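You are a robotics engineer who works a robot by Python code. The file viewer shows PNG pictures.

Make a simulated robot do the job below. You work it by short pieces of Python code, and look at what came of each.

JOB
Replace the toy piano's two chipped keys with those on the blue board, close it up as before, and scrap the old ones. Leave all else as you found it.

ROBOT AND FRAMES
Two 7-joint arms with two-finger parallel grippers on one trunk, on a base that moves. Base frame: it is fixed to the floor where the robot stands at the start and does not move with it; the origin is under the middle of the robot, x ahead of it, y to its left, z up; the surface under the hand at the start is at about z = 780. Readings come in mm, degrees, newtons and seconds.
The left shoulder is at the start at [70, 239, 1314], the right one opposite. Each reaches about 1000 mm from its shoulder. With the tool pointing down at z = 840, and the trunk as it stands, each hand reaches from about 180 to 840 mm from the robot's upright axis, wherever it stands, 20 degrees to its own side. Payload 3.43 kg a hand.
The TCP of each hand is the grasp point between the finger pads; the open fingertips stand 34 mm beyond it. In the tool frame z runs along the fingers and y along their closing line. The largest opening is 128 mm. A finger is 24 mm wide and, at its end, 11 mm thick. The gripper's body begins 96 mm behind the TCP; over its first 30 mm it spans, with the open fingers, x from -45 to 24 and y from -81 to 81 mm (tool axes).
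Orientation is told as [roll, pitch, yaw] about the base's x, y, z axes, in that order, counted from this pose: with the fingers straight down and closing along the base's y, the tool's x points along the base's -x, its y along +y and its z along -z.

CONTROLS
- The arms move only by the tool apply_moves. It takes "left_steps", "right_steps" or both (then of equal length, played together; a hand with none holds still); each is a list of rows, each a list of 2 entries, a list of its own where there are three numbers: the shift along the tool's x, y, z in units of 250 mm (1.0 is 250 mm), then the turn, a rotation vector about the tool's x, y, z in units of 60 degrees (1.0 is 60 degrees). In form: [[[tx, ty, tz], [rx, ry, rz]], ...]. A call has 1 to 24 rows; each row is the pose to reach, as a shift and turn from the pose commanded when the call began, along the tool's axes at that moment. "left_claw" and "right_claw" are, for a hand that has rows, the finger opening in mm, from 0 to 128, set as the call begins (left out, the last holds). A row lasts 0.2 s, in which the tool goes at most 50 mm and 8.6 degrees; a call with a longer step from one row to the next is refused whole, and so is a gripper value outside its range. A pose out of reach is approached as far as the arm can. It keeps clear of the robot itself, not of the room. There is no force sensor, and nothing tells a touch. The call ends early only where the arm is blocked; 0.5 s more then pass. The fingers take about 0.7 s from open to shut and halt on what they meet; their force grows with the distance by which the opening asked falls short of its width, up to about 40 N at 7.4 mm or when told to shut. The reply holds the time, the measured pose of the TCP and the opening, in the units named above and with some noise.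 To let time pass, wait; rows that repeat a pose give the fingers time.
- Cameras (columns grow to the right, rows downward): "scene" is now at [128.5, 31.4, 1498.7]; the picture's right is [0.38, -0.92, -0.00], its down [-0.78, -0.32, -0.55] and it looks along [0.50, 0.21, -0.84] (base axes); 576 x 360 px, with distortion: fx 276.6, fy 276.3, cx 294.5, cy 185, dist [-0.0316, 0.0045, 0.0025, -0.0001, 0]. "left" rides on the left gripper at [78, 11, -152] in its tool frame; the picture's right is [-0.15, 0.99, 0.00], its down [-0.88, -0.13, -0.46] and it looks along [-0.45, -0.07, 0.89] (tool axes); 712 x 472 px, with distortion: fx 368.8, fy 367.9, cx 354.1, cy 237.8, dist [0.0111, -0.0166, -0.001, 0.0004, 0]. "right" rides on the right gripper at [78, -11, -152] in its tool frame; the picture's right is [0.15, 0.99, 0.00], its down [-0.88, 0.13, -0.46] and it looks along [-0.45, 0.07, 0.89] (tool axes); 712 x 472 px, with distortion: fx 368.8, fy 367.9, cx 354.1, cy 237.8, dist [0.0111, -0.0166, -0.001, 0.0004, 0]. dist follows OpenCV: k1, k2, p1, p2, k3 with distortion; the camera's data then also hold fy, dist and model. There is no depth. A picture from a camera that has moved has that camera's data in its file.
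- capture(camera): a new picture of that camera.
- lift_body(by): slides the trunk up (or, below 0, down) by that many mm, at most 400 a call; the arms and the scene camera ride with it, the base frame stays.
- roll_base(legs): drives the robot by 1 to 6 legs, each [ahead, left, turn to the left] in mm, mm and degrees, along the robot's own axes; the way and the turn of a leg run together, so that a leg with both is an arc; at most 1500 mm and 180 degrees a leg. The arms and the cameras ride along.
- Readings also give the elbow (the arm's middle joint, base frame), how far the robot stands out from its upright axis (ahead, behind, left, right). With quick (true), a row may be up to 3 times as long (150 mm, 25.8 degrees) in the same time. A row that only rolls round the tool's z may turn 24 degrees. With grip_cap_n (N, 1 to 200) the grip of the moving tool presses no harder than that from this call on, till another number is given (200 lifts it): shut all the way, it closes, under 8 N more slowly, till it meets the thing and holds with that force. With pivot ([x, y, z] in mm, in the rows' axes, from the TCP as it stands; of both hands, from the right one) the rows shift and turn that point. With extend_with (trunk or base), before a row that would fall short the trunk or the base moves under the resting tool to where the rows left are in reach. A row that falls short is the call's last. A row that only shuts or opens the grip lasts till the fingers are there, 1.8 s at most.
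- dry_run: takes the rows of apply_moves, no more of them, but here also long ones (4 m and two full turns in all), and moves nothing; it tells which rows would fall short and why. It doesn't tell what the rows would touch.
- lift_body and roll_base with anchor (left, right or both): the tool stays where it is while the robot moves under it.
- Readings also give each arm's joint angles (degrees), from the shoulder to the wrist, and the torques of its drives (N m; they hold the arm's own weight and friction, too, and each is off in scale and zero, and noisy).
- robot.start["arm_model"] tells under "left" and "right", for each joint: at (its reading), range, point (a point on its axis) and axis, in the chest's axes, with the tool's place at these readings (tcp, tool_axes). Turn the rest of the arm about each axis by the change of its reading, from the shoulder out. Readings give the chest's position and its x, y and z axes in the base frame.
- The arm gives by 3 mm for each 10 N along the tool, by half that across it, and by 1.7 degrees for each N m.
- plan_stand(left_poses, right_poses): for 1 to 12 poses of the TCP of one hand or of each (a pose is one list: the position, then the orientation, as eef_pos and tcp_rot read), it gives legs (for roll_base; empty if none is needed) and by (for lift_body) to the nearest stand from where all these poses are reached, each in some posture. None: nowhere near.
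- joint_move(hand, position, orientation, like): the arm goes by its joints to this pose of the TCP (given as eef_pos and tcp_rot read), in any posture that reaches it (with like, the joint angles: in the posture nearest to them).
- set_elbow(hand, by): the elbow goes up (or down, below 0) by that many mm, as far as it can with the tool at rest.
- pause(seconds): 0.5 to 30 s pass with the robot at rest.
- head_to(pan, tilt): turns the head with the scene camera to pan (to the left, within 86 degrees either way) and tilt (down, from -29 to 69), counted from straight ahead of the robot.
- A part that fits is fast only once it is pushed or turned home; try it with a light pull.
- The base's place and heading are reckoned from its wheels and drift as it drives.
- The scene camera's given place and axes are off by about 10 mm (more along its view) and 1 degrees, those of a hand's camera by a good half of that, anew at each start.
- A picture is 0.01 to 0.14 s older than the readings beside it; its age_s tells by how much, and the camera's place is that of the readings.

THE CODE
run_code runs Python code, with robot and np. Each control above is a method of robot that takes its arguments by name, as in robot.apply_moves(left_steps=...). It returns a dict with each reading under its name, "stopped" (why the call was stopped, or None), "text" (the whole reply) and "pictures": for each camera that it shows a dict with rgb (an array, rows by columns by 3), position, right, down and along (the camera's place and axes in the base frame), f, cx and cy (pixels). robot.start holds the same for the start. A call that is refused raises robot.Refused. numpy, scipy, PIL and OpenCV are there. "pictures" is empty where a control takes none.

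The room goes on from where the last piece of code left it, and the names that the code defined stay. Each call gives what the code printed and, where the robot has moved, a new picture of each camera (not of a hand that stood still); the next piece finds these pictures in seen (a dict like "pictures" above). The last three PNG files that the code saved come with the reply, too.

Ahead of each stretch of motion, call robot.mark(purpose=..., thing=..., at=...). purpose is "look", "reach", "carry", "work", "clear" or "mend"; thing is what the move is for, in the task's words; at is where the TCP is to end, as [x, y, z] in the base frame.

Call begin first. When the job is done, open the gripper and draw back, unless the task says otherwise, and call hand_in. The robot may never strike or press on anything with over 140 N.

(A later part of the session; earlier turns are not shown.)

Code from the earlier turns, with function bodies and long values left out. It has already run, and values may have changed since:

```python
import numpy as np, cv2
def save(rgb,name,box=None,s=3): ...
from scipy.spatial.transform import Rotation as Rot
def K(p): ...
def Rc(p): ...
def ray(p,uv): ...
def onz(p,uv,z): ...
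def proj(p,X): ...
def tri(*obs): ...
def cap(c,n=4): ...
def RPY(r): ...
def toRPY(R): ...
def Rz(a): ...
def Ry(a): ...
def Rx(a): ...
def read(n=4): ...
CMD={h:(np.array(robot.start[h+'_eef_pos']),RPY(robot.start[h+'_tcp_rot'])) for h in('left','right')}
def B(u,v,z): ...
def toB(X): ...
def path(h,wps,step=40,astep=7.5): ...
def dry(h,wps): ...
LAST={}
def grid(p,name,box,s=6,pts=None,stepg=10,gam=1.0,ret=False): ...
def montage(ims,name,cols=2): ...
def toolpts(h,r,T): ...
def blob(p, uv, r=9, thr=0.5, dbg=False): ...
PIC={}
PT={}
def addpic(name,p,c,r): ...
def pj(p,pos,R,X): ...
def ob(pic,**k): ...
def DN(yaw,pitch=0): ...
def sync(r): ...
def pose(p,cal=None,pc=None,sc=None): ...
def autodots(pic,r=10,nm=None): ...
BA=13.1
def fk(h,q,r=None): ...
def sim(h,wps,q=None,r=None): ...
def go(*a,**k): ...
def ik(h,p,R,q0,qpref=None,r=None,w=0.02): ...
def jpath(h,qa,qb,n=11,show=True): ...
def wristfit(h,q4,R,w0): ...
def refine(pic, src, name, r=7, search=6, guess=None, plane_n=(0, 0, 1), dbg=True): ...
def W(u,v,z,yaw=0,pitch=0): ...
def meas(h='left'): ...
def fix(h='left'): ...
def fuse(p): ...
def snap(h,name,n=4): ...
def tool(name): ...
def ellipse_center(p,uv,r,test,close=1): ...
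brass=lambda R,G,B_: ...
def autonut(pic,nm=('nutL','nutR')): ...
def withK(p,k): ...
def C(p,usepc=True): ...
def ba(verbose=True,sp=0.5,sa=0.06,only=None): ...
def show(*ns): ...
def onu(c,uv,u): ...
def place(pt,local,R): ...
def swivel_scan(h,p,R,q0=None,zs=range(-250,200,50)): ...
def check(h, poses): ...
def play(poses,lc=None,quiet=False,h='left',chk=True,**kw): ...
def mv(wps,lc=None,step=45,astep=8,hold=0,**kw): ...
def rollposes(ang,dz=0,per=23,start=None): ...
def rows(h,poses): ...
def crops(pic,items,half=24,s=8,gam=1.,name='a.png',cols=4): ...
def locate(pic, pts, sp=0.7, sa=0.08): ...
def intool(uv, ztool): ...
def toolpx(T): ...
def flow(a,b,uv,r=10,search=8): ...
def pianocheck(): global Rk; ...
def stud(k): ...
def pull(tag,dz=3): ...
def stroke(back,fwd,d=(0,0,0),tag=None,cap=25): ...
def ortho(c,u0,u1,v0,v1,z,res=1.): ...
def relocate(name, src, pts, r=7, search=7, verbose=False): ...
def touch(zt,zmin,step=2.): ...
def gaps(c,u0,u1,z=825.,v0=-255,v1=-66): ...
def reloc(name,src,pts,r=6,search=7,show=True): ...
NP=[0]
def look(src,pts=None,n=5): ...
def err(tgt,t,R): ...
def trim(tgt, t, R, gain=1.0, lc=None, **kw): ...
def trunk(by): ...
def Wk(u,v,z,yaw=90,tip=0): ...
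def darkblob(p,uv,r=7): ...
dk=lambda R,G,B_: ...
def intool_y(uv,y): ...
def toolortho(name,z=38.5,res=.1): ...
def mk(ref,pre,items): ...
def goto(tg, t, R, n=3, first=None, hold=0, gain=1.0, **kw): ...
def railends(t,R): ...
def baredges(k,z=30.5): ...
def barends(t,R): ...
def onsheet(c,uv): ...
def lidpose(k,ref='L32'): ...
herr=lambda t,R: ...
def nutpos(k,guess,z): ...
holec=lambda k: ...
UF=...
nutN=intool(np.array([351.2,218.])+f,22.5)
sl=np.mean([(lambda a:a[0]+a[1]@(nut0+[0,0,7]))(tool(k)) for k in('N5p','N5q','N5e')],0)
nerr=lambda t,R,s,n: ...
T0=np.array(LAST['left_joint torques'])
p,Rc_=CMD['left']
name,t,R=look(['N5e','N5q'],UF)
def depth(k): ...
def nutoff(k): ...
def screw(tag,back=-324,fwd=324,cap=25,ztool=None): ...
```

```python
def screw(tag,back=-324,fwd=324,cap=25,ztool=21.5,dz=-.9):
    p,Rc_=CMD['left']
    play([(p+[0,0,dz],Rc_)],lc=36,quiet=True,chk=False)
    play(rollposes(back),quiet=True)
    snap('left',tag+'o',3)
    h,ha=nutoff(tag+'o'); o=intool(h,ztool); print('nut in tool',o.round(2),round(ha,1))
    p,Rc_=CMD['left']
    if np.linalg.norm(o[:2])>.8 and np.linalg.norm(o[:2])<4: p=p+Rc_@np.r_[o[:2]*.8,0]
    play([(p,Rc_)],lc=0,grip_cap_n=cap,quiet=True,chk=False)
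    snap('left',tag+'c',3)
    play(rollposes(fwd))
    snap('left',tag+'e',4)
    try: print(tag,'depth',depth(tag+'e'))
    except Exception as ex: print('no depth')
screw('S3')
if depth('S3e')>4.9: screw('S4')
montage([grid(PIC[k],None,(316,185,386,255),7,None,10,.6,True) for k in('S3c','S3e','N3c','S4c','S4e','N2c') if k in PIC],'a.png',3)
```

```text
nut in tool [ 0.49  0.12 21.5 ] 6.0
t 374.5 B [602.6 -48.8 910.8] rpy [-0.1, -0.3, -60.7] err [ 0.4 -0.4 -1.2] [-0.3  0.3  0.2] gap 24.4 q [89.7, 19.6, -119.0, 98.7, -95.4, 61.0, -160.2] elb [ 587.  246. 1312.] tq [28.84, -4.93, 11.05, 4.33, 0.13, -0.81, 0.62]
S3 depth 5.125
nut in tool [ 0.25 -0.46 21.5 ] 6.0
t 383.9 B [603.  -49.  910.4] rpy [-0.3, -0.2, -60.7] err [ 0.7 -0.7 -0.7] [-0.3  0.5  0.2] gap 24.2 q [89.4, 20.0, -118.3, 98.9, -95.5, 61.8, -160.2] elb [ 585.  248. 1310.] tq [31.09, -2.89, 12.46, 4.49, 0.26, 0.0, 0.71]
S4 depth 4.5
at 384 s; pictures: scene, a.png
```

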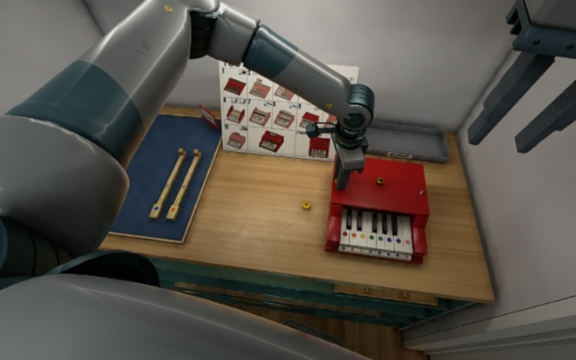

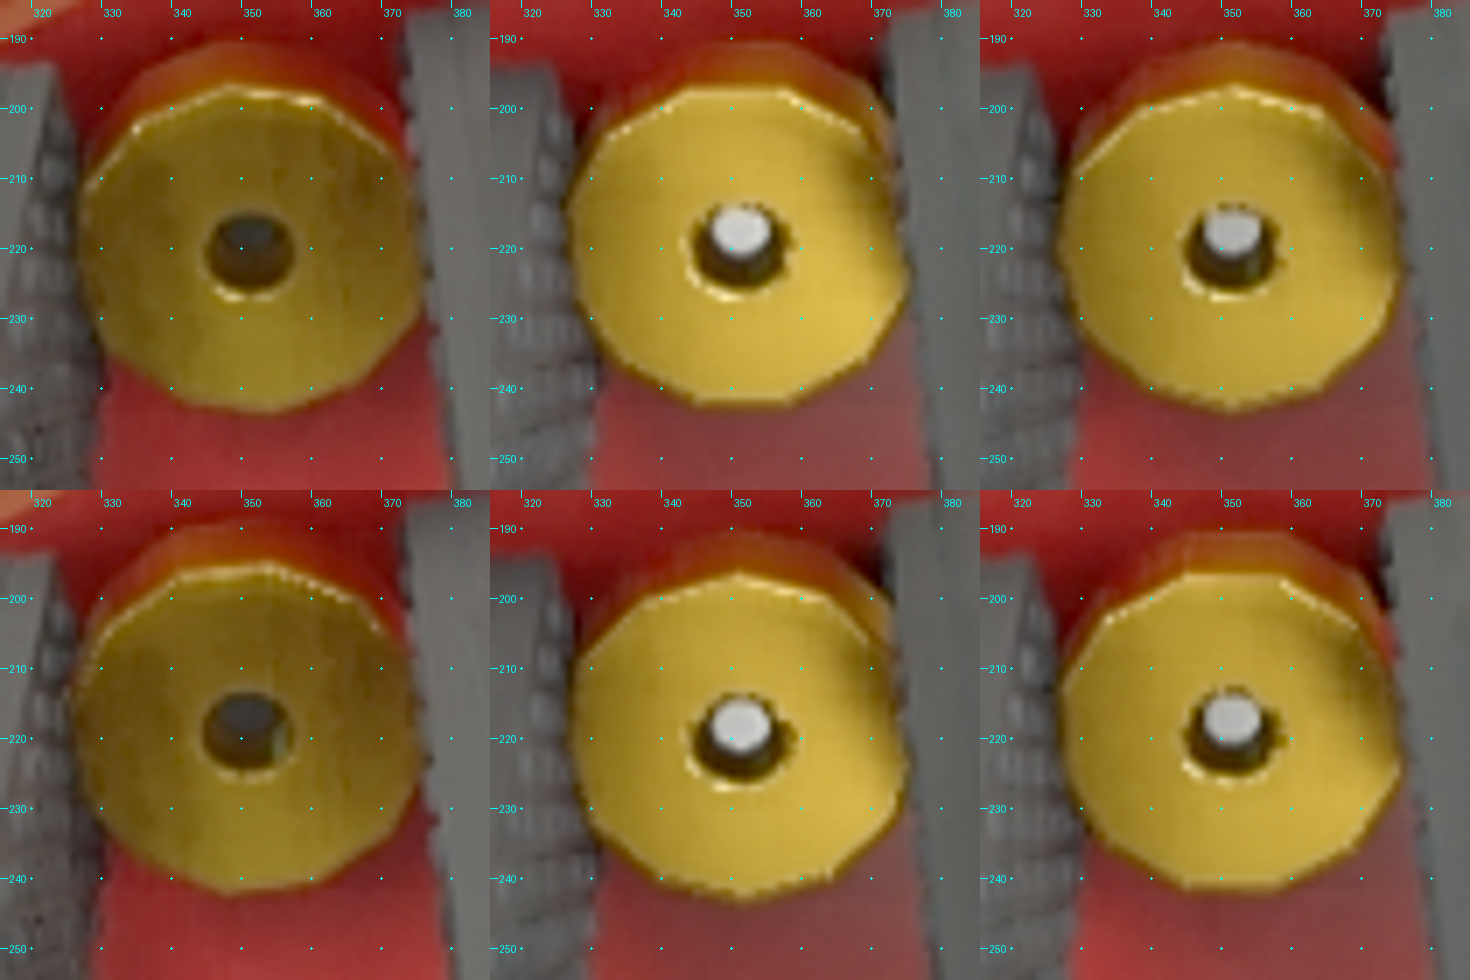

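```python
def tq7(n=4):
    return LAST['left_joint torques'][6]
def final(tag,first=115,step=46,cap=25,back=-324,dz=-.6):
    p,Rc_=CMD['left']
    play([(p+[0,0,dz],Rc_)],lc=36,quiet=True,chk=False)
    play(rollposes(back),quiet=True)
    snap('left',tag+'o',3); h,ha=nutoff(tag+'o'); o=intool(h,22.); print('nut in tool',o.round(2))
    p,Rc_=CMD['left']
    if .8<np.linalg.norm(o[:2])<4: p=p+Rc_@np.r_[o[:2]*.8,0]
    play([(p,Rc_)],lc=0,grip_cap_n=cap,quiet=True,chk=False)
    snap('left',tag+'c',3); tot=0; out=[tag+'c']; print('closed',tq7(),LAST['left_finger_gap'])
    while tot<-back-1:
        a=min(first if tot==0 else step,-back-tot); play(rollposes(a),quiet=True); tot+=a
        k=tag+'_%d'%tot; snap('left',k,2); out.append(k)
        lag=np.degrees(Rot.from_matrix(meas()[1]@CMD['left'][1].T).as_rotvec())[2]
        print(tot,'tq7',tq7(),'lag',round(lag,2),'gap',LAST['left_finger_gap'],'z',LAST['left_eef_pos'][2])
        if abs(tq7()-.65)>.2 or abs(lag)>.7: break
    return out
out=final('S5')
montage([grid(PIC[k],None,(316,185,386,255),6,None,10,.6,True) for k in out],'a.png',4)
```

```text
nut in tool [-0.04 -0.56 22.  ]
closed 0.67 25.3
115 tq7 0.63 lag -0.07 gap 24.3 z 910.2
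161 tq7 0.56 lag -0.07 gap 24.3 z 910.1
207 tq7 0.45 lag 0.53 gap 24.3 z 910.1
253 tq7 0.34 lag 0.63 gap 24.3 z 910.2
at 394 s; pictures: scene, left, a.png
```

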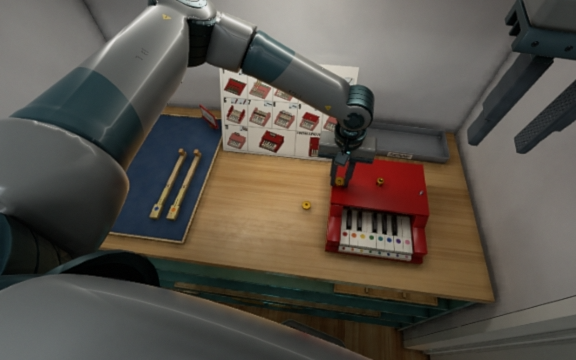

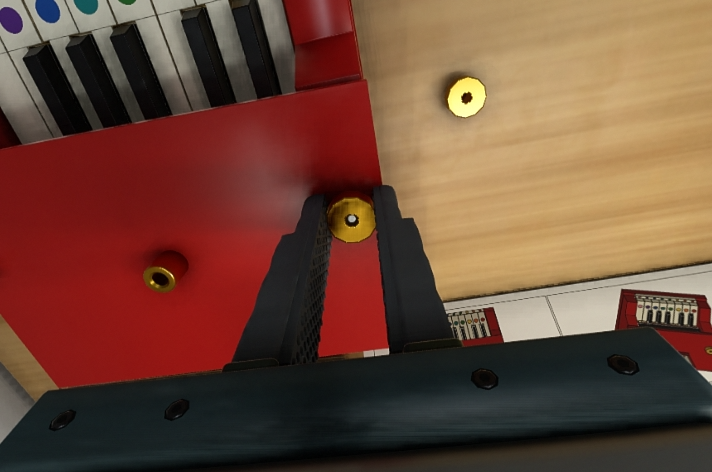

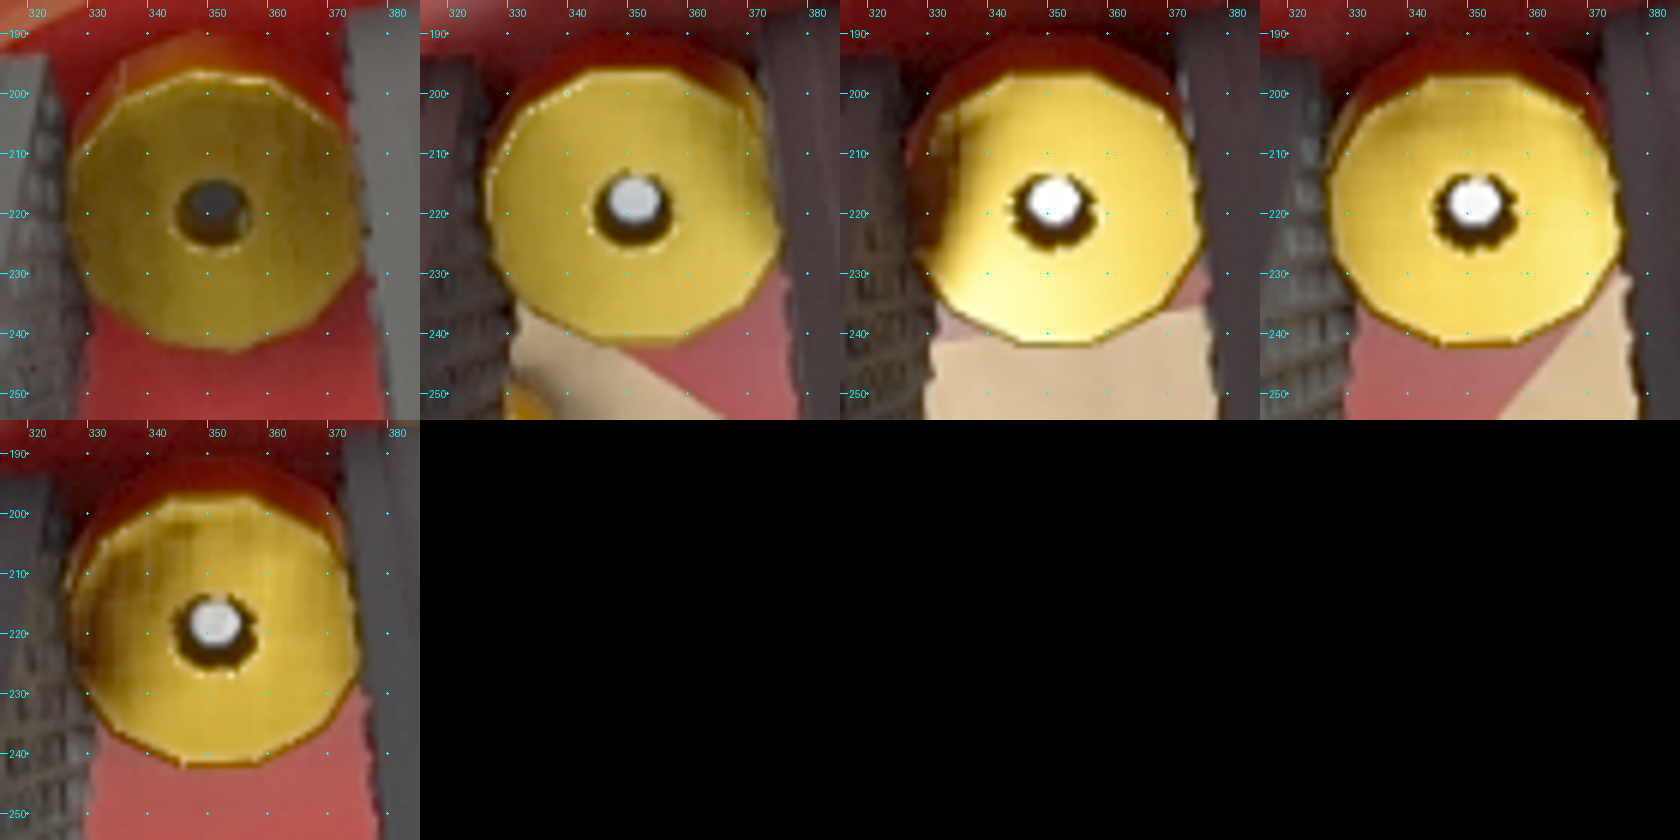

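```python
print({k:depth(k) for k in('S5_115','S5_161','S5_207','S5_253','L17','L18','L16')})
print(PIC['L18'].keys())
snap('right','Rn1',3)
c=C('S5_253')
for n in('teal','pur','knob','lidFL'): print(n,proj(c,PT[n]).round(1))
print(blob(PIC['S5_253'],(48,12),11),ellipse_center(PIC['S5_253'],(158,278),22,brass))
grid(PIC['S5_253'],'a.png',(0,0,712,400),2,[proj(c,PT[n]) for n in('teal','pur','knob','lidFL','lidBR','ckLFo')],50)
```

```text
{'S5_115': 4.5, 'S5_161': 4.0, 'S5_207': 4.375, 'S5_253': 4.25, 'L17': 4.0, 'L18': 4.5, 'L16': 4.25}
dict_keys(['position', 'right', 'down', 'along', 'f', 'cx', 'cy', 'fy', 'dist', 'model', 'age_s', 'rgb', 'stand', 'cam', 'name', 'tp', 'tR', 'gap', 'fused', 'K0'])
teal [83.7  1.7]
pur [ 9.6 22.2]
knob [157.9 279.8]
lidFL [360.7  76.1]
[48.08139965 10.76917677] (array([159.20986156, 278.54366803]), np.float64(13.236304272429939))
at 394 s; pictures: a.png
```

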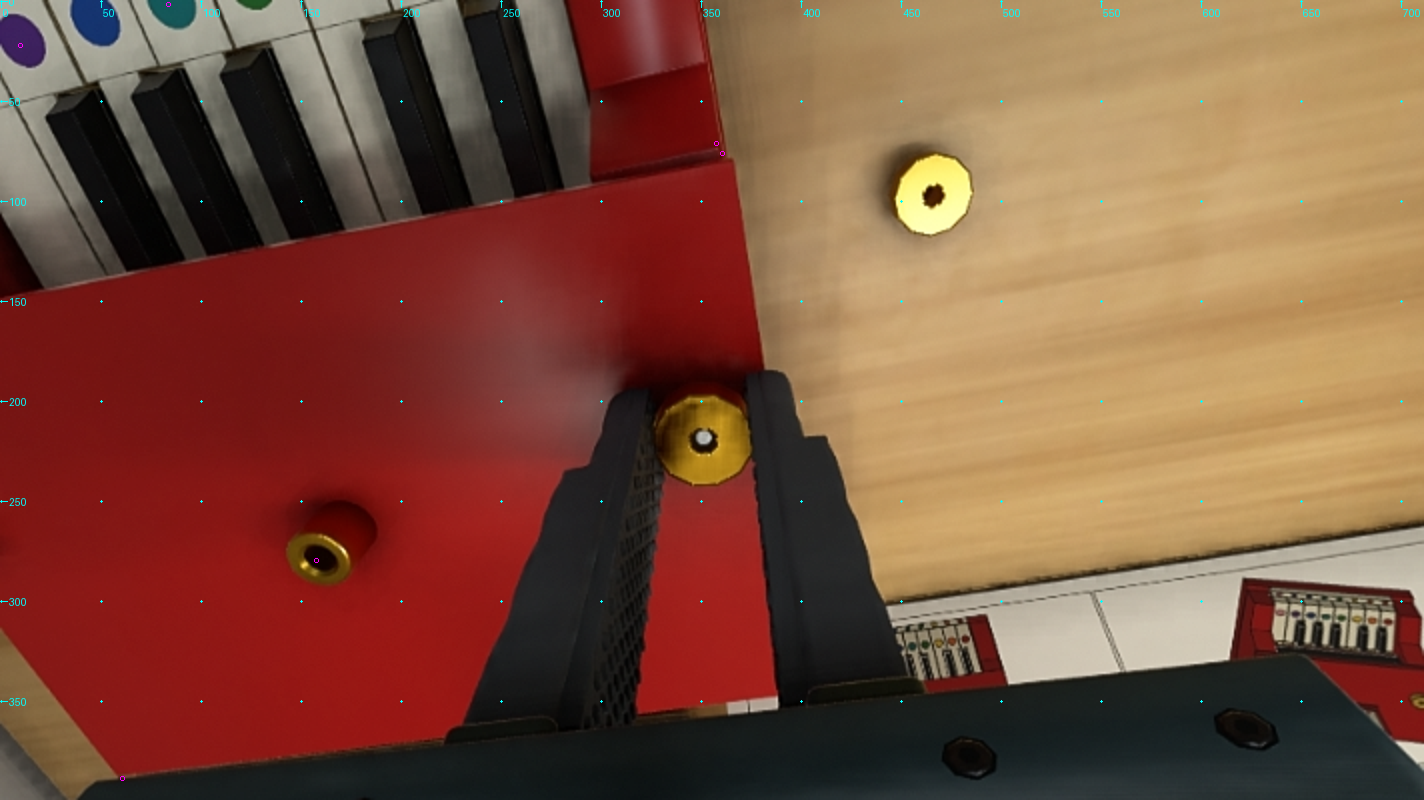

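```python
def pmove(a,b): return [flow(a,b,np.array(uv,float),7,6)[0].tolist() for uv in((330,113),(429,118),(443,92),(306,84))]
def phase(k):
    # angle of the 12-sided nut in the picture (deg, mod 30)
    im=PIC[k]['rgb'].astype(np.float32); h,_=nutoff(k); x0=intool(h,22.)
    th=np.radians(np.arange(0,360,1.)); rs=np.arange(10,15.5,.05); TH,RS=np.meshgrid(th,rs)
    P=np.stack([x0[0]+RS*np.cos(TH),x0[1]+RS*np.sin(TH),np.full(RS.shape,22.)],-1).reshape(-1,3); uv=toolpx(P).reshape(*RS.shape,2).astype(np.float32)
    g=cv2.remap(im[...,1]-im[...,2],uv[...,0],uv[...,1],cv2.INTER_CUBIC); g=cv2.GaussianBlur(g,(0,0),1.5); r=rs[np.argmin(np.gradient(g,axis=0),0)]
    m=(np.abs(np.cos(th))>.5); r=r-cv2.GaussianBlur(np.tile(r,3)[None].astype(np.float32),(0,0),15)[0][360:720]
    z=(r*np.exp(-12j*th))[m].sum(); return round(float(-np.degrees(np.angle(z))/12%30),1)
print({k:phase(k) for k in('S5c','S5_115','S5_161','S5_207','S5_253','L17','L18')})
out=[]
for i in range(4):
    play(rollposes(15),quiet=True); k='S5_f%d'%i; snap('left',k,3); snap('right','Rn2',3); out.append(k)
    lag=np.degrees(Rot.from_matrix(meas()[1]@CMD['left'][1].T).as_rotvec())[2]; pm=pmove('Rn1','Rn2')
    print(i,'tq7',tq7(),'lag',round(lag,2),'gap',LAST['left_finger_gap'],'phase',phase(k),pm,'j7',LAST['left_joint angles'][6])
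    if abs(tq7()-.65)>.5 or np.abs(pm).max()>.9 or LAST['left_finger_gap']>24.9: break
montage([grid(PIC[k],None,(316,185,386,255),6,None,10,.6,True) for k in out],'a.png',4)
```

```text
{'S5c': 0.4, 'S5_115': 25.2, 'S5_161': 26.4, 'S5_207': 22.5, 'S5_253': 23.2, 'L17': 18.3, 'L18': 20.7}
0 tq7 0.38 lag 0.63 gap 24.3 phase 21.4 [[0.0, -0.125], [0.0, -0.125], [0.0, -0.125], [0.0, 0.0]] j7 -103.7
1 tq7 0.39 lag 0.73 gap 24.3 phase 20.4 [[0.0, -0.125], [0.0, -0.125], [0.0, -0.125], [0.0, 0.0]] j7 -118.5
2 tq7 0.28 lag 0.63 gap 24.4 phase 20.4 [[0.125, 0.0], [0.125, -0.125], [0.125, -0.125], [0.125, 0.0]] j7 -133.4
3 tq7 0.19 lag 1.03 gap 24.4 phase 19.7 [[0.125, -0.125], [0.125, -0.125], [0.125, -0.125], [0.25, 0.0]] j7 -148.1
at 397 s; pictures: scene, left, a.png
```

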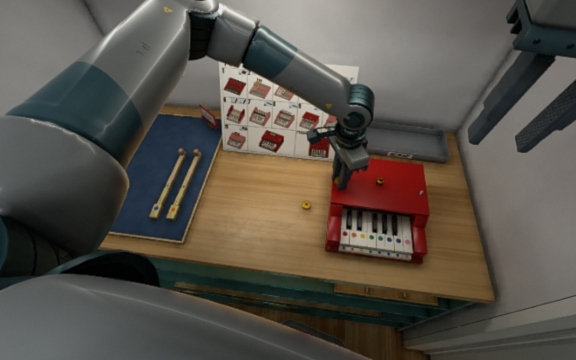

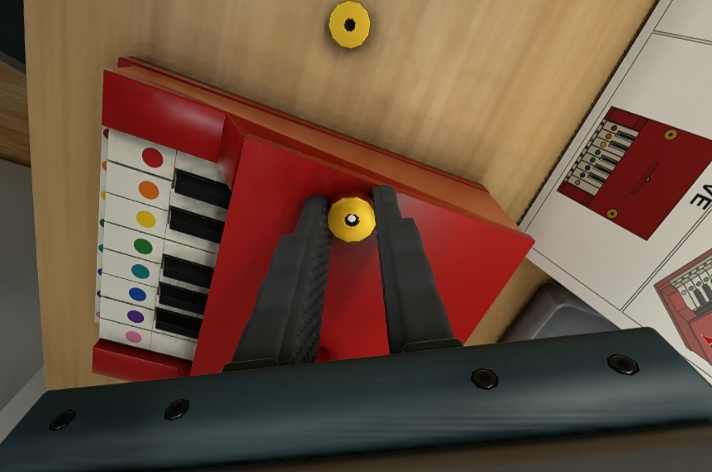

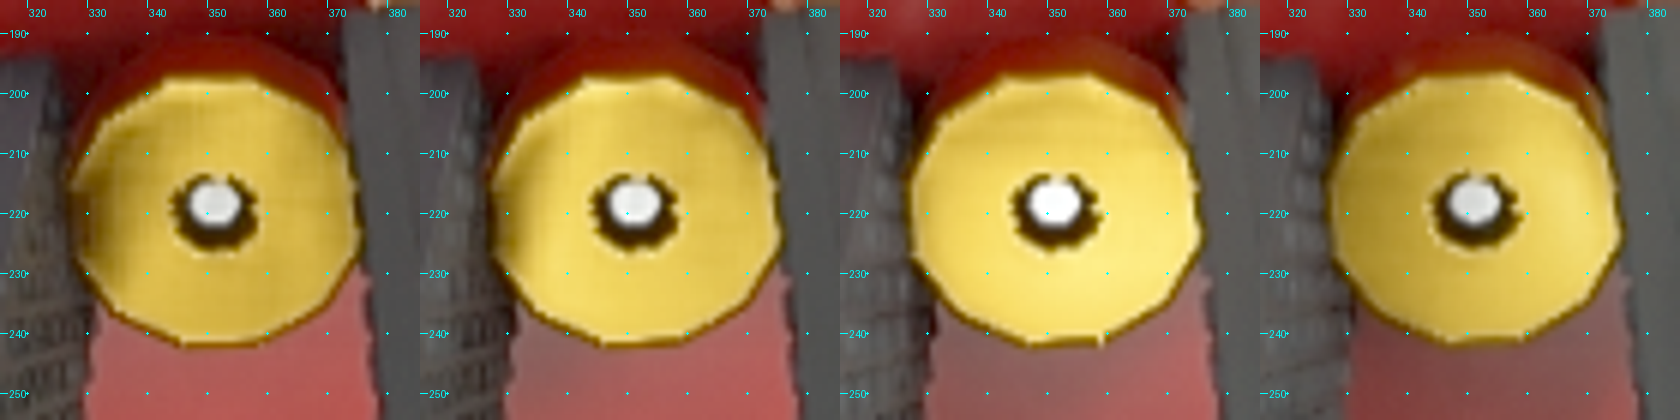

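```python
print({k:depth(k) for k in out})
play(rollposes(16),quiet=True); k='S5_f4'; snap('left',k,3); snap('right','Rn2',3)
lag=np.degrees(Rot.from_matrix(meas()[1]@CMD['left'][1].T).as_rotvec())[2]; pm=pmove('Rn1','Rn2')
print('tq7',tq7(),'lag',round(lag,2),'gap',LAST['left_finger_gap'],'phase',phase(k),pm,'j7',LAST['left_joint angles'][6],depth(k))
montage([grid(PIC[k_],None,(336,204,366,234),16,None,10,.8,True) for k_ in('L16','L17',k,'S4e','N2c','S5_f3')],'a.png',3)
```

```text
{'S5_f0': 4.375, 'S5_f1': 4.25, 'S5_f2': 4.125, 'S5_f3': 4.25}
tq7 0.5 lag 0.13 gap 25.7 phase 3.4 [[0.5, 0.125], [0.375, 0.25], [0.25, 0.25], [0.375, 0.375]] j7 -164.8 3.875
at 398 s; pictures: scene, left, a.png
```

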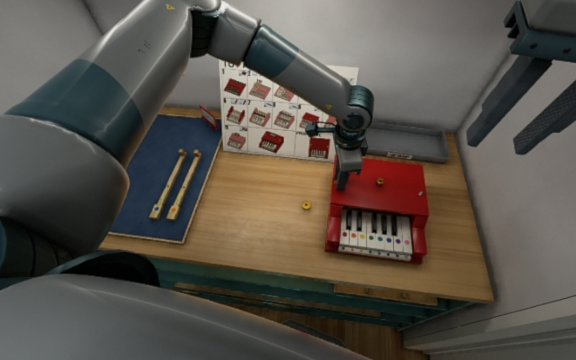

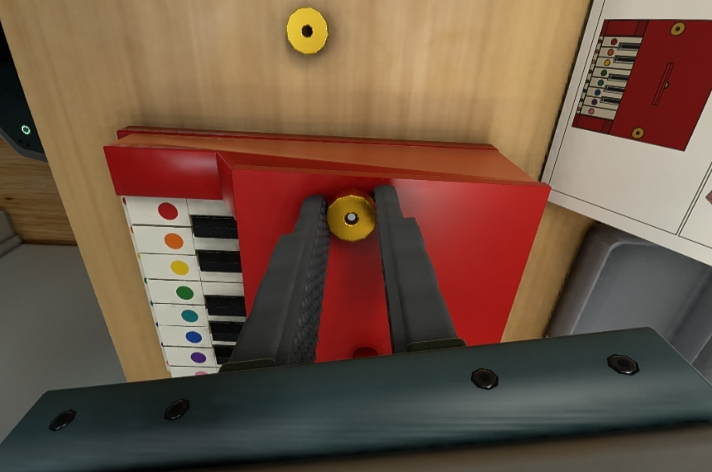

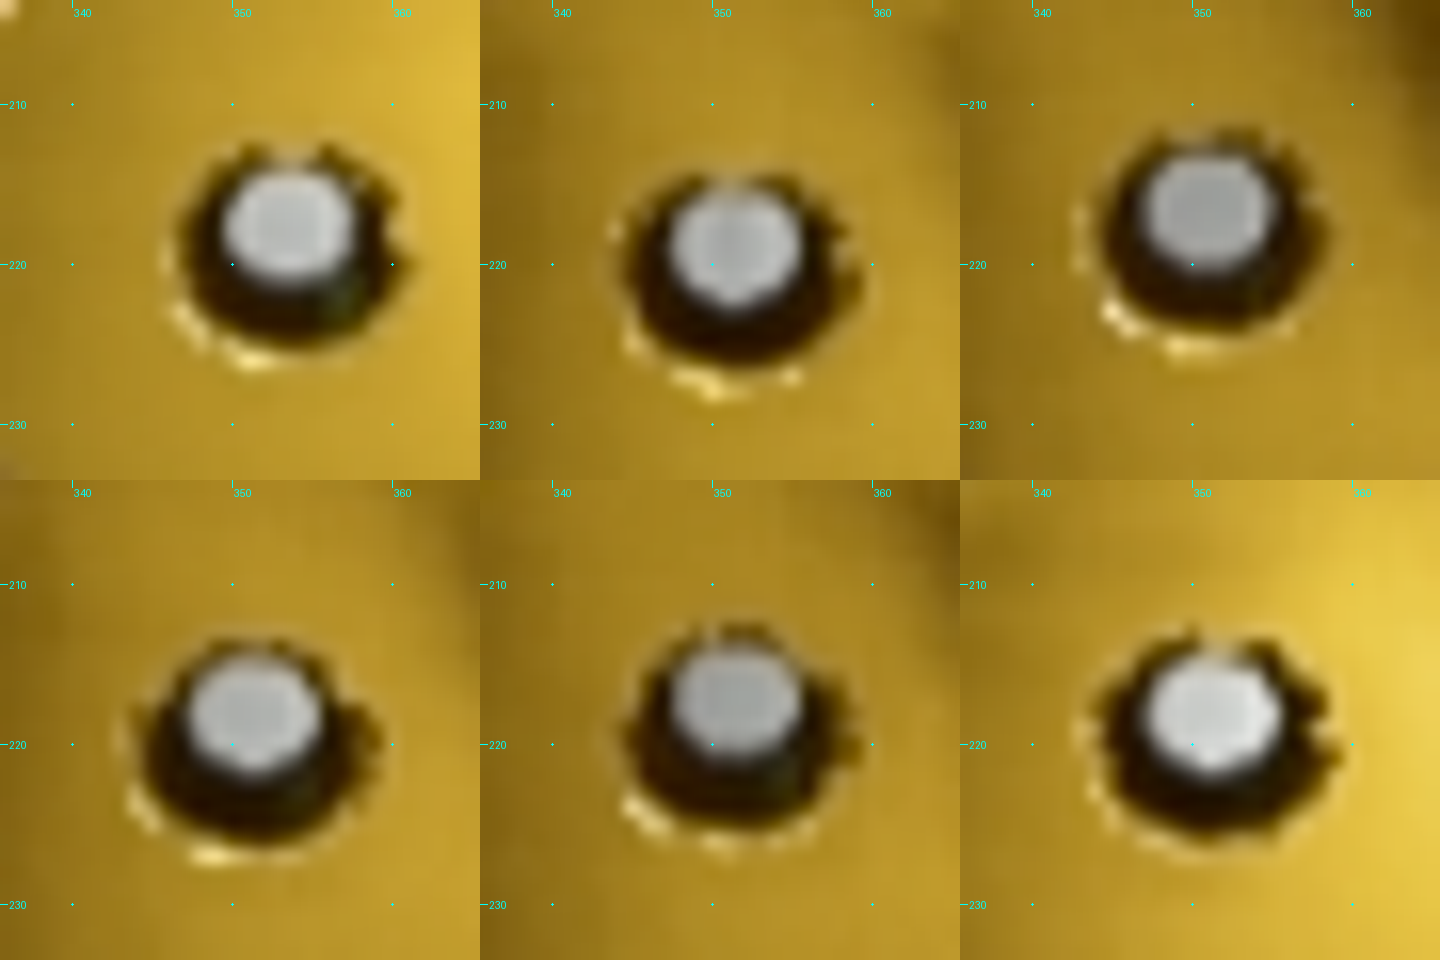

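```python
robot.mark(purpose="clear",thing="left lid nut",at=[float(x) for x in B(603,-48,940)])
play([CMD['left']],lc=36,quiet=True)
snap('left','S5r',3); print(depth('S5r'),phase('S5r'),phase('L16'))
robot.mark(purpose="reach",thing="right lid nut",at=[float(x) for x in B(570,34.5,814.5)])
fix(); y0=toRPY(Rz(-BA)@CMD['left'][1])[2]; print(y0)
wp=[W(602,-48,938,y0+15),W(585,0,942,0),W(572,30,915,50),W(571,34.5,850,75)]
sim('left',wp)
mv(wp,hold=1,astep=8.3)
NP[0]=80; snap('left','K80',5)
o=nutpos('K80',B(569.8,34.4,792),792); t,R=tool('K80'); print(toB(o[0]).round(2),o[1:],toB(t).round(2))
save(PIC['K80']['rgb'],'a.png',None,2)
```

```text
3.875 6.6 15.7
-78.9
left elbow v extreme 333.0 worst swivel 365.0 miss 0.0 dist 554.0 q end [  80.   31. -117.  106. -109.   62.  -10.]
t 404.1 B [569.8  35.3 848.2] rpy [-0.1, 0.2, 88.1] err [-1.2  0.8 -1.8] [-0.2 -0.1  0. ] gap 35.8 q [78.8, 31.4, -114.6, 106.8, -109.9, 64.2, -9.8] elb [ 563.  336. 1242.] tq [26.29, -1.84, 10.1, 5.83, 0.32, 0.03, 0.61]
[569.8   36.56 792.  ] (array([353.3576391 , 191.19010432]), np.float64(25.70547675071942), array([353.02428256, 197.8147351 ]), np.float64(5.480921045645088)) [569.62  34.8  848.48]
at 404 s; pictures: scene, left, a.png
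```

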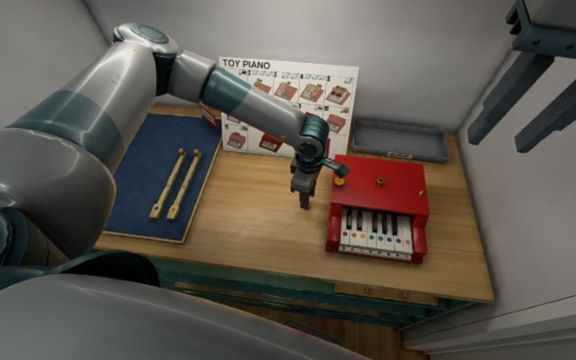

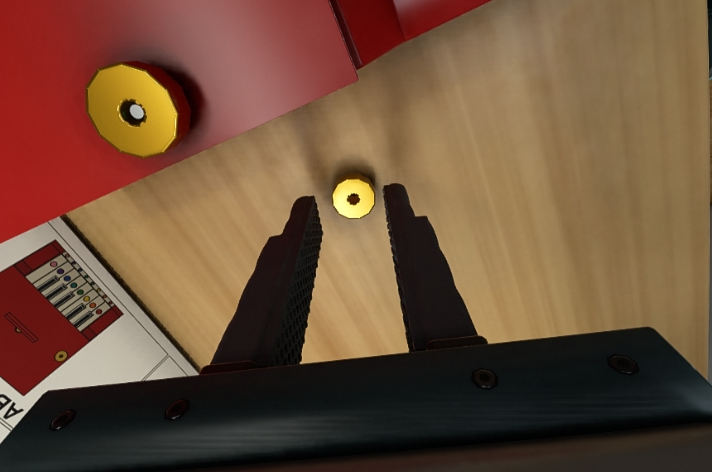

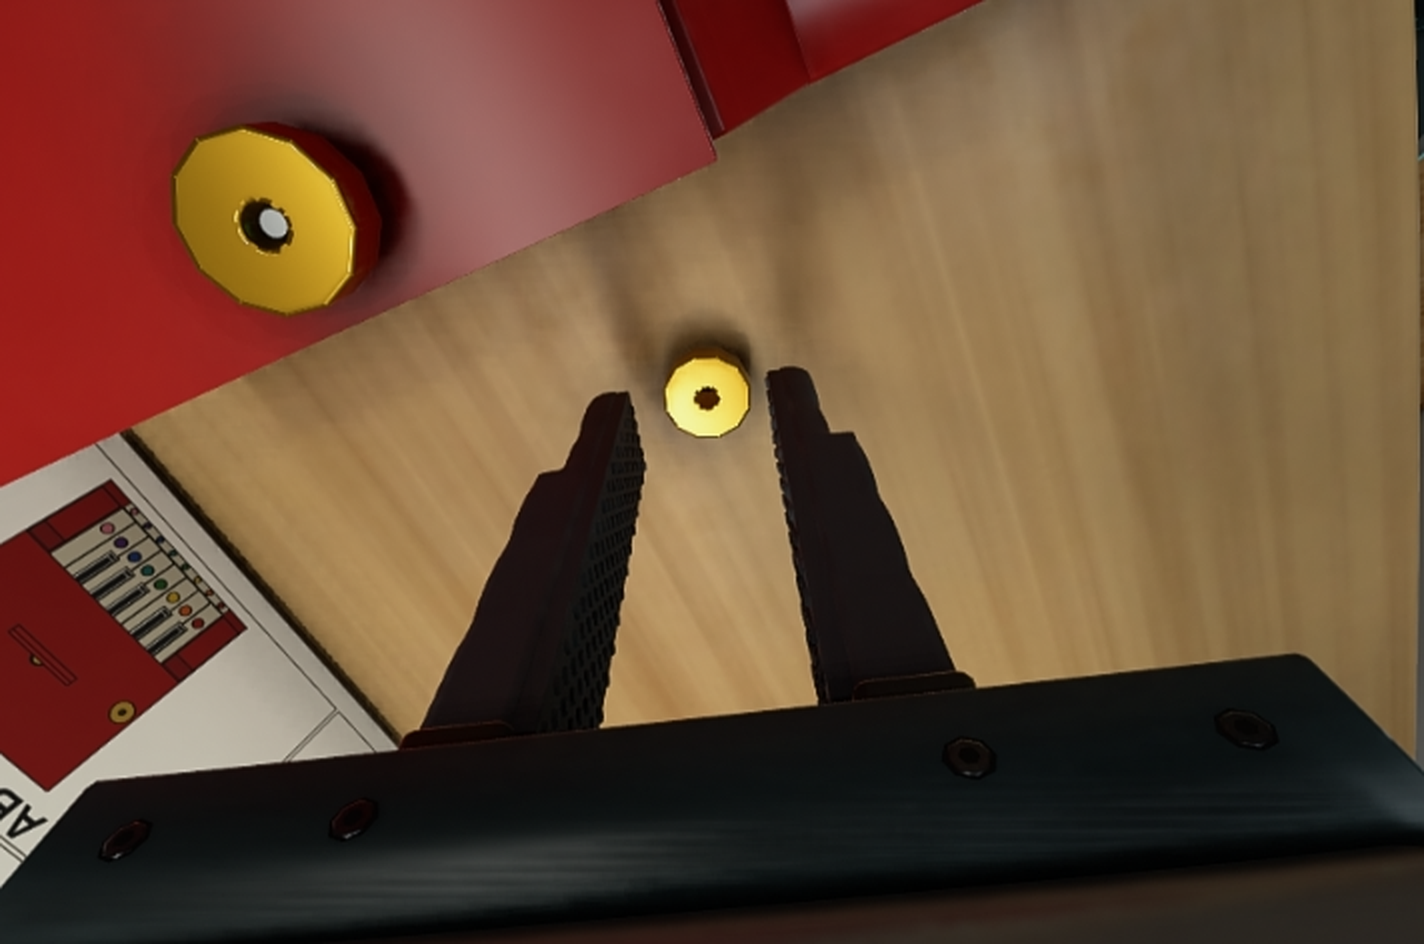

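```python
p,Rc_=CMD['left']; off=(o[0]-t)*[1,1,0]*.85
ps=[(p+off+[0,0,(814.8-t[2])*i/4],Rz(30*i/4)@Rc_) for i in range(1,5)]
play(ps)
snap('left','K81',4); h,ha=holec('K81'); o2=intool(h,LAST['left_eef_pos'][2]-792.2); print(h,ha,o2.round(2),phase('K81'))
p,Rc_=CMD['left']
if abs(o2[0])>.6: play([(p+Rc_@np.r_[o2[:2]*.9,0],Rc_)],quiet=True,chk=False)
play([CMD['left']],lc=0,grip_cap_n=25)
snap('left','K82',4); h,ha=holec('K82'); o2=intool(h,22.5); print(h,ha,o2.round(2))
if np.abs(o2[:2]).max()<1.1:
    robot.mark(purpose="carry",thing="right lid nut",at=[float(x) for x in B(602.5,-274.1,915.5)])
    fix()
    wp=[W(570,36,880,120),W(572,15,950,145),W(595,-200,955,225),W(602.3,-274,949,256)]
    sim('left',wp)
    mv(wp,hold=1,astep=8.3)
    snap('left','K83',5); NP[0]=83
    grid(PIC['K83'],'a.png',(0,0,712,400),2,None,20); grid(PIC['M5p'],'b.png',(0,0,712,400),2,None,20)
    montage([grid(PIC[k],None,(311,165,391,255),8,None,10,.7,True) for k in('L26','K83')],'c.png',2)
```

```text
t 405.7 B [571.9  35.3 816.4] rpy [-0.1, -0.1, 118.1] err [ 0.7 -0.7  0.1] [ 0.1 -0.  -0. ] gap 35.8 q [72.9, 31.3, -111.4, 103.1, -113.3, 65.0, 18.0] elb [ 556.  338. 1208.] tq [25.13, -1.89, 9.72, 6.2, 0.1, -0.04, 0.66]
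[352.02615156 219.25259873] 6.549977431045777 [-1.08  0.21 24.2 ] 22.3
t 407.0 B [570.2  37.8 815.7] rpy [0.0, -0.1, 118.0] err [-0.5  1.  -0.6] [ 0.1  0.  -0.1] gap 24.2 q [72.9, 31.5, -111.4, 103.2, -113.2, 65.0, 17.8] elb [ 552.  336. 1211.] tq [25.4, -1.21, 10.88, 6.05, 0.33, -0.04, 0.68]
[347.84656546 216.15830103] 8.774463158547329 [ 1.78 -1.52 22.5 ]
at 407 s; pictures: scene, left
```

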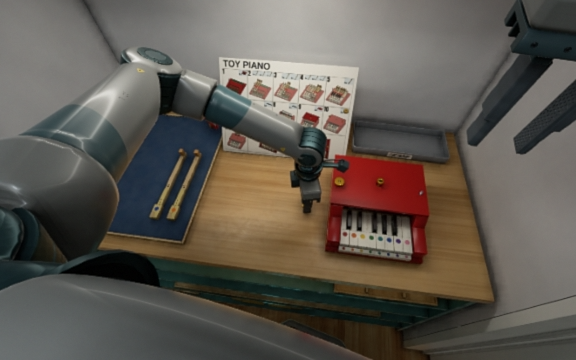

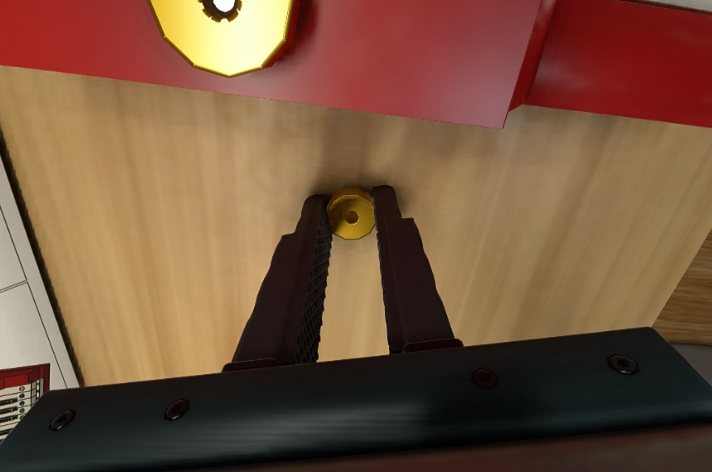

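```python
robot.mark(purpose="carry",thing="right lid nut",at=[float(x) for x in B(602.5,-274.1,915.5)])
fix()
wp=[W(570,37,880,120),W(572,18,950,145),W(595,-200,955,225),W(602.3,-274,949,256)]
sim('left',wp)
mv(wp,hold=1,astep=8.3)
snap('left','K83',5); NP[0]=83
grid(PIC['K83'],'a.png',(0,0,712,400),2,None,20); grid(PIC['M5p'],'b.png',(0,0,712,400),2,None,20)
montage([grid(PIC[k],None,(311,165,391,255),8,None,10,.7,True) for k in('L26','K83','K82')],'c.png',3)
```

```text
left elbow v extreme 352.0 worst swivel 369.0 miss 0.0 dist 687.0 q end [  75.   -7.  -90.   63. -104.   85.  160.]
t 411.7 B [ 604.6 -275.2  950.1] rpy [0.2, -0.4, -90.8] err [ 2.3 -1.2  1.1] [-0.4 -0.2  0.1] gap 24.2 q [75.6, -6.0, -90.4, 65.2, -103.8, 84.5, 161.0] elb [ 536.   58. 1224.] tq [30.32, -5.64, 10.2, 5.31, 0.28, -0.05, 0.61]
at 412 s; pictures: scene, left, a.png, b.png, c.png
```

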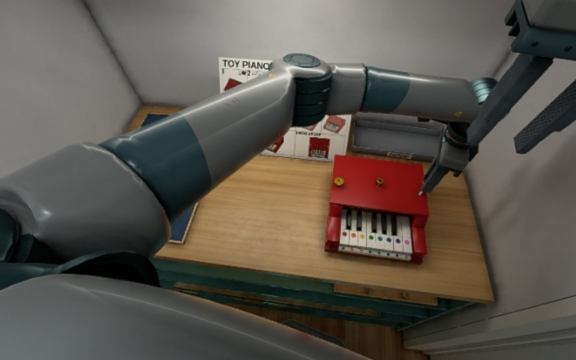

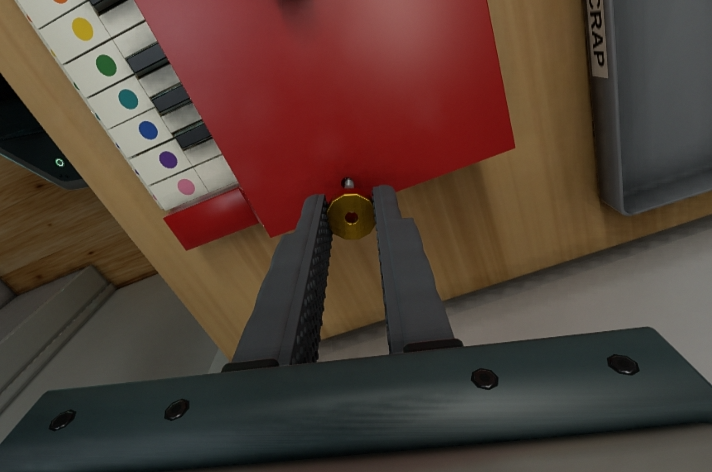

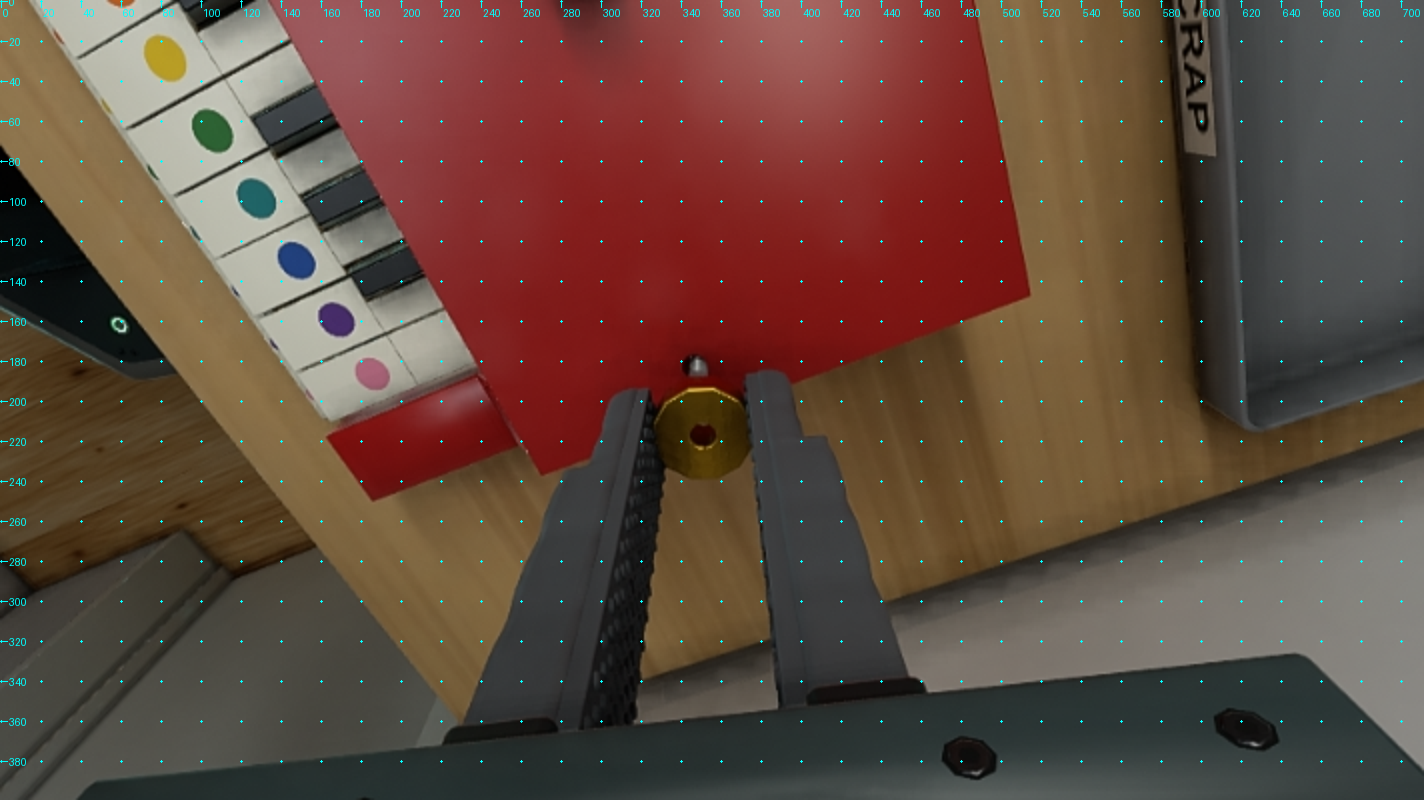

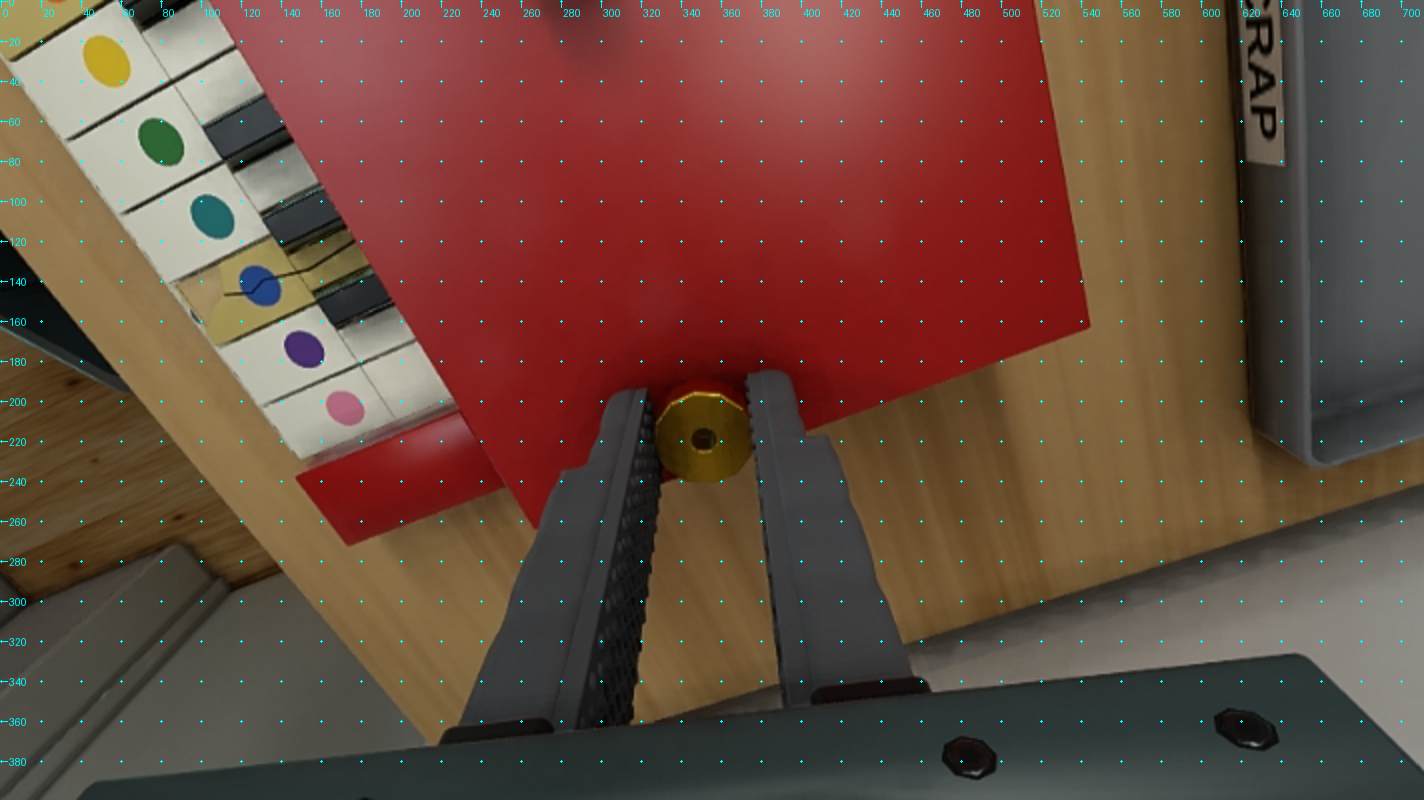

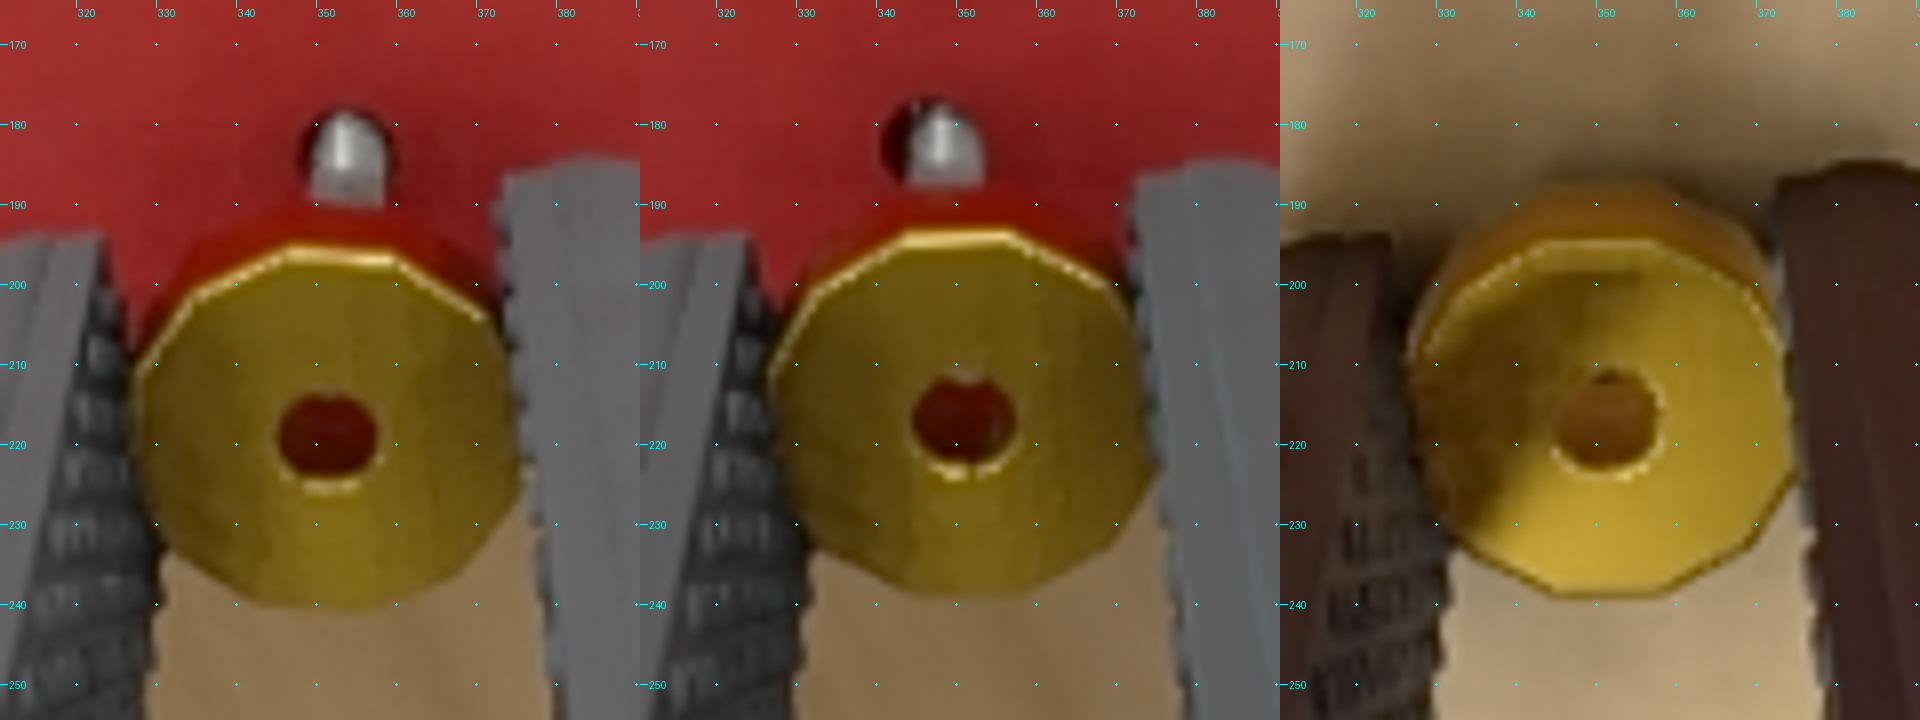

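```python
D5=['yel','grn','teal','pur','pink']
reloc('M5p',['M5p'],D5)
VF=D5+mk('M5p','v',[(147.5,238.5,836),(173.5,272,836),(623,80,796),(641.5,82,806)])
for k in('M5e','L26','M4e'): reloc(k,['M5p'],VF,r=5)
t,R=reloc('K83',['L26','M5p'],VF,r=5)
nutR0=intool(np.array([351.5,219.]),22.5); nutRN=intool(np.array([351.0,216.9]),23.3); print(nutR0,nutRN)
sr=np.mean([(lambda a:a[0]+a[1]@(nutR0+[0,0,7]))(tool(k)) for k in('M5p','M5e')],0); print('stud',toB(sr))
a=onz(C('L26'),np.array([353.8,184.]),877); b=onz(C('K83'),np.array([348.7,182.6]),877); print('stud seen',toB(a).round(2),toB(b).round(2))
sr2=sr+(b-a)*[.5,.5,0]
print(nerr(t,R,sr2,nutRN))
Rv=W(0,0,0,256)[1]; tg=place(np.r_[sr2[:2],885.7+5],nutRN+[0,0,14],Rv)
goto(tg,t,R,2,gain=.8,quiet=True)
name,t,R=look(['M5p','L26'],VF); print(nerr(t,R,sr2,nutRN))
```

```text
M5p 5 pts rms 0.07 bad [] pc [-0.02 -0.    0.02  0.45  0.66  1.03] tool [ 601.97 -273.38  918.23] [-5.0000e-02 -1.6000e-01 -1.0391e+02]
M5e 9 pts rms 0.09 bad [] pc [-0.02 -0.02  0.01  0.27  0.55  0.29] tool [ 602.29 -273.6   916.71] [  -0.11   -0.14 -103.92]
L26 9 pts rms 0.06 bad [] pc [-0.01 -0.01 -0.02  0.14  0.3  -0.94] tool [ 601.17 -273.82  949.62] [  -0.17   -0.22 -104.11]
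M4e 9 pts rms 0.09 bad [] pc [-0.02  0.01  0.2   0.5   0.37  0.2 ] tool [ 602.61 -273.46  916.32] [-1.0000e-02 -1.2000e-01 -1.0409e+02]
K83 9 pts rms 0.06 bad [] pc [-0.01 -0.03 -0.16 -0.18 -0.02 -0.28] tool [ 603.93 -274.74  950.37] [   0.21   -0.36 -103.72]
[-0.11206615  0.1007377  22.5       ] [ 0.75246359 -0.03619676 23.3       ]
stud [ 602.13928535 -273.69129962  887.96898901]
stud seen [ 602.32 -273.34  877.  ] [ 602.75 -272.67  877.  ]
[ 1.8  -0.91 27.36]
K84 9 pts rms 0.08 bad [] pc [ 0.01 -0.05 -0.17 -0.24  0.2   0.4 ] tool [ 603.1  -274.96  928.56] [-5.0000e-02  2.2000e-01 -1.0377e+02]
[ 0.88 -0.71  5.56]
at 413 s; pictures: scene, left
```

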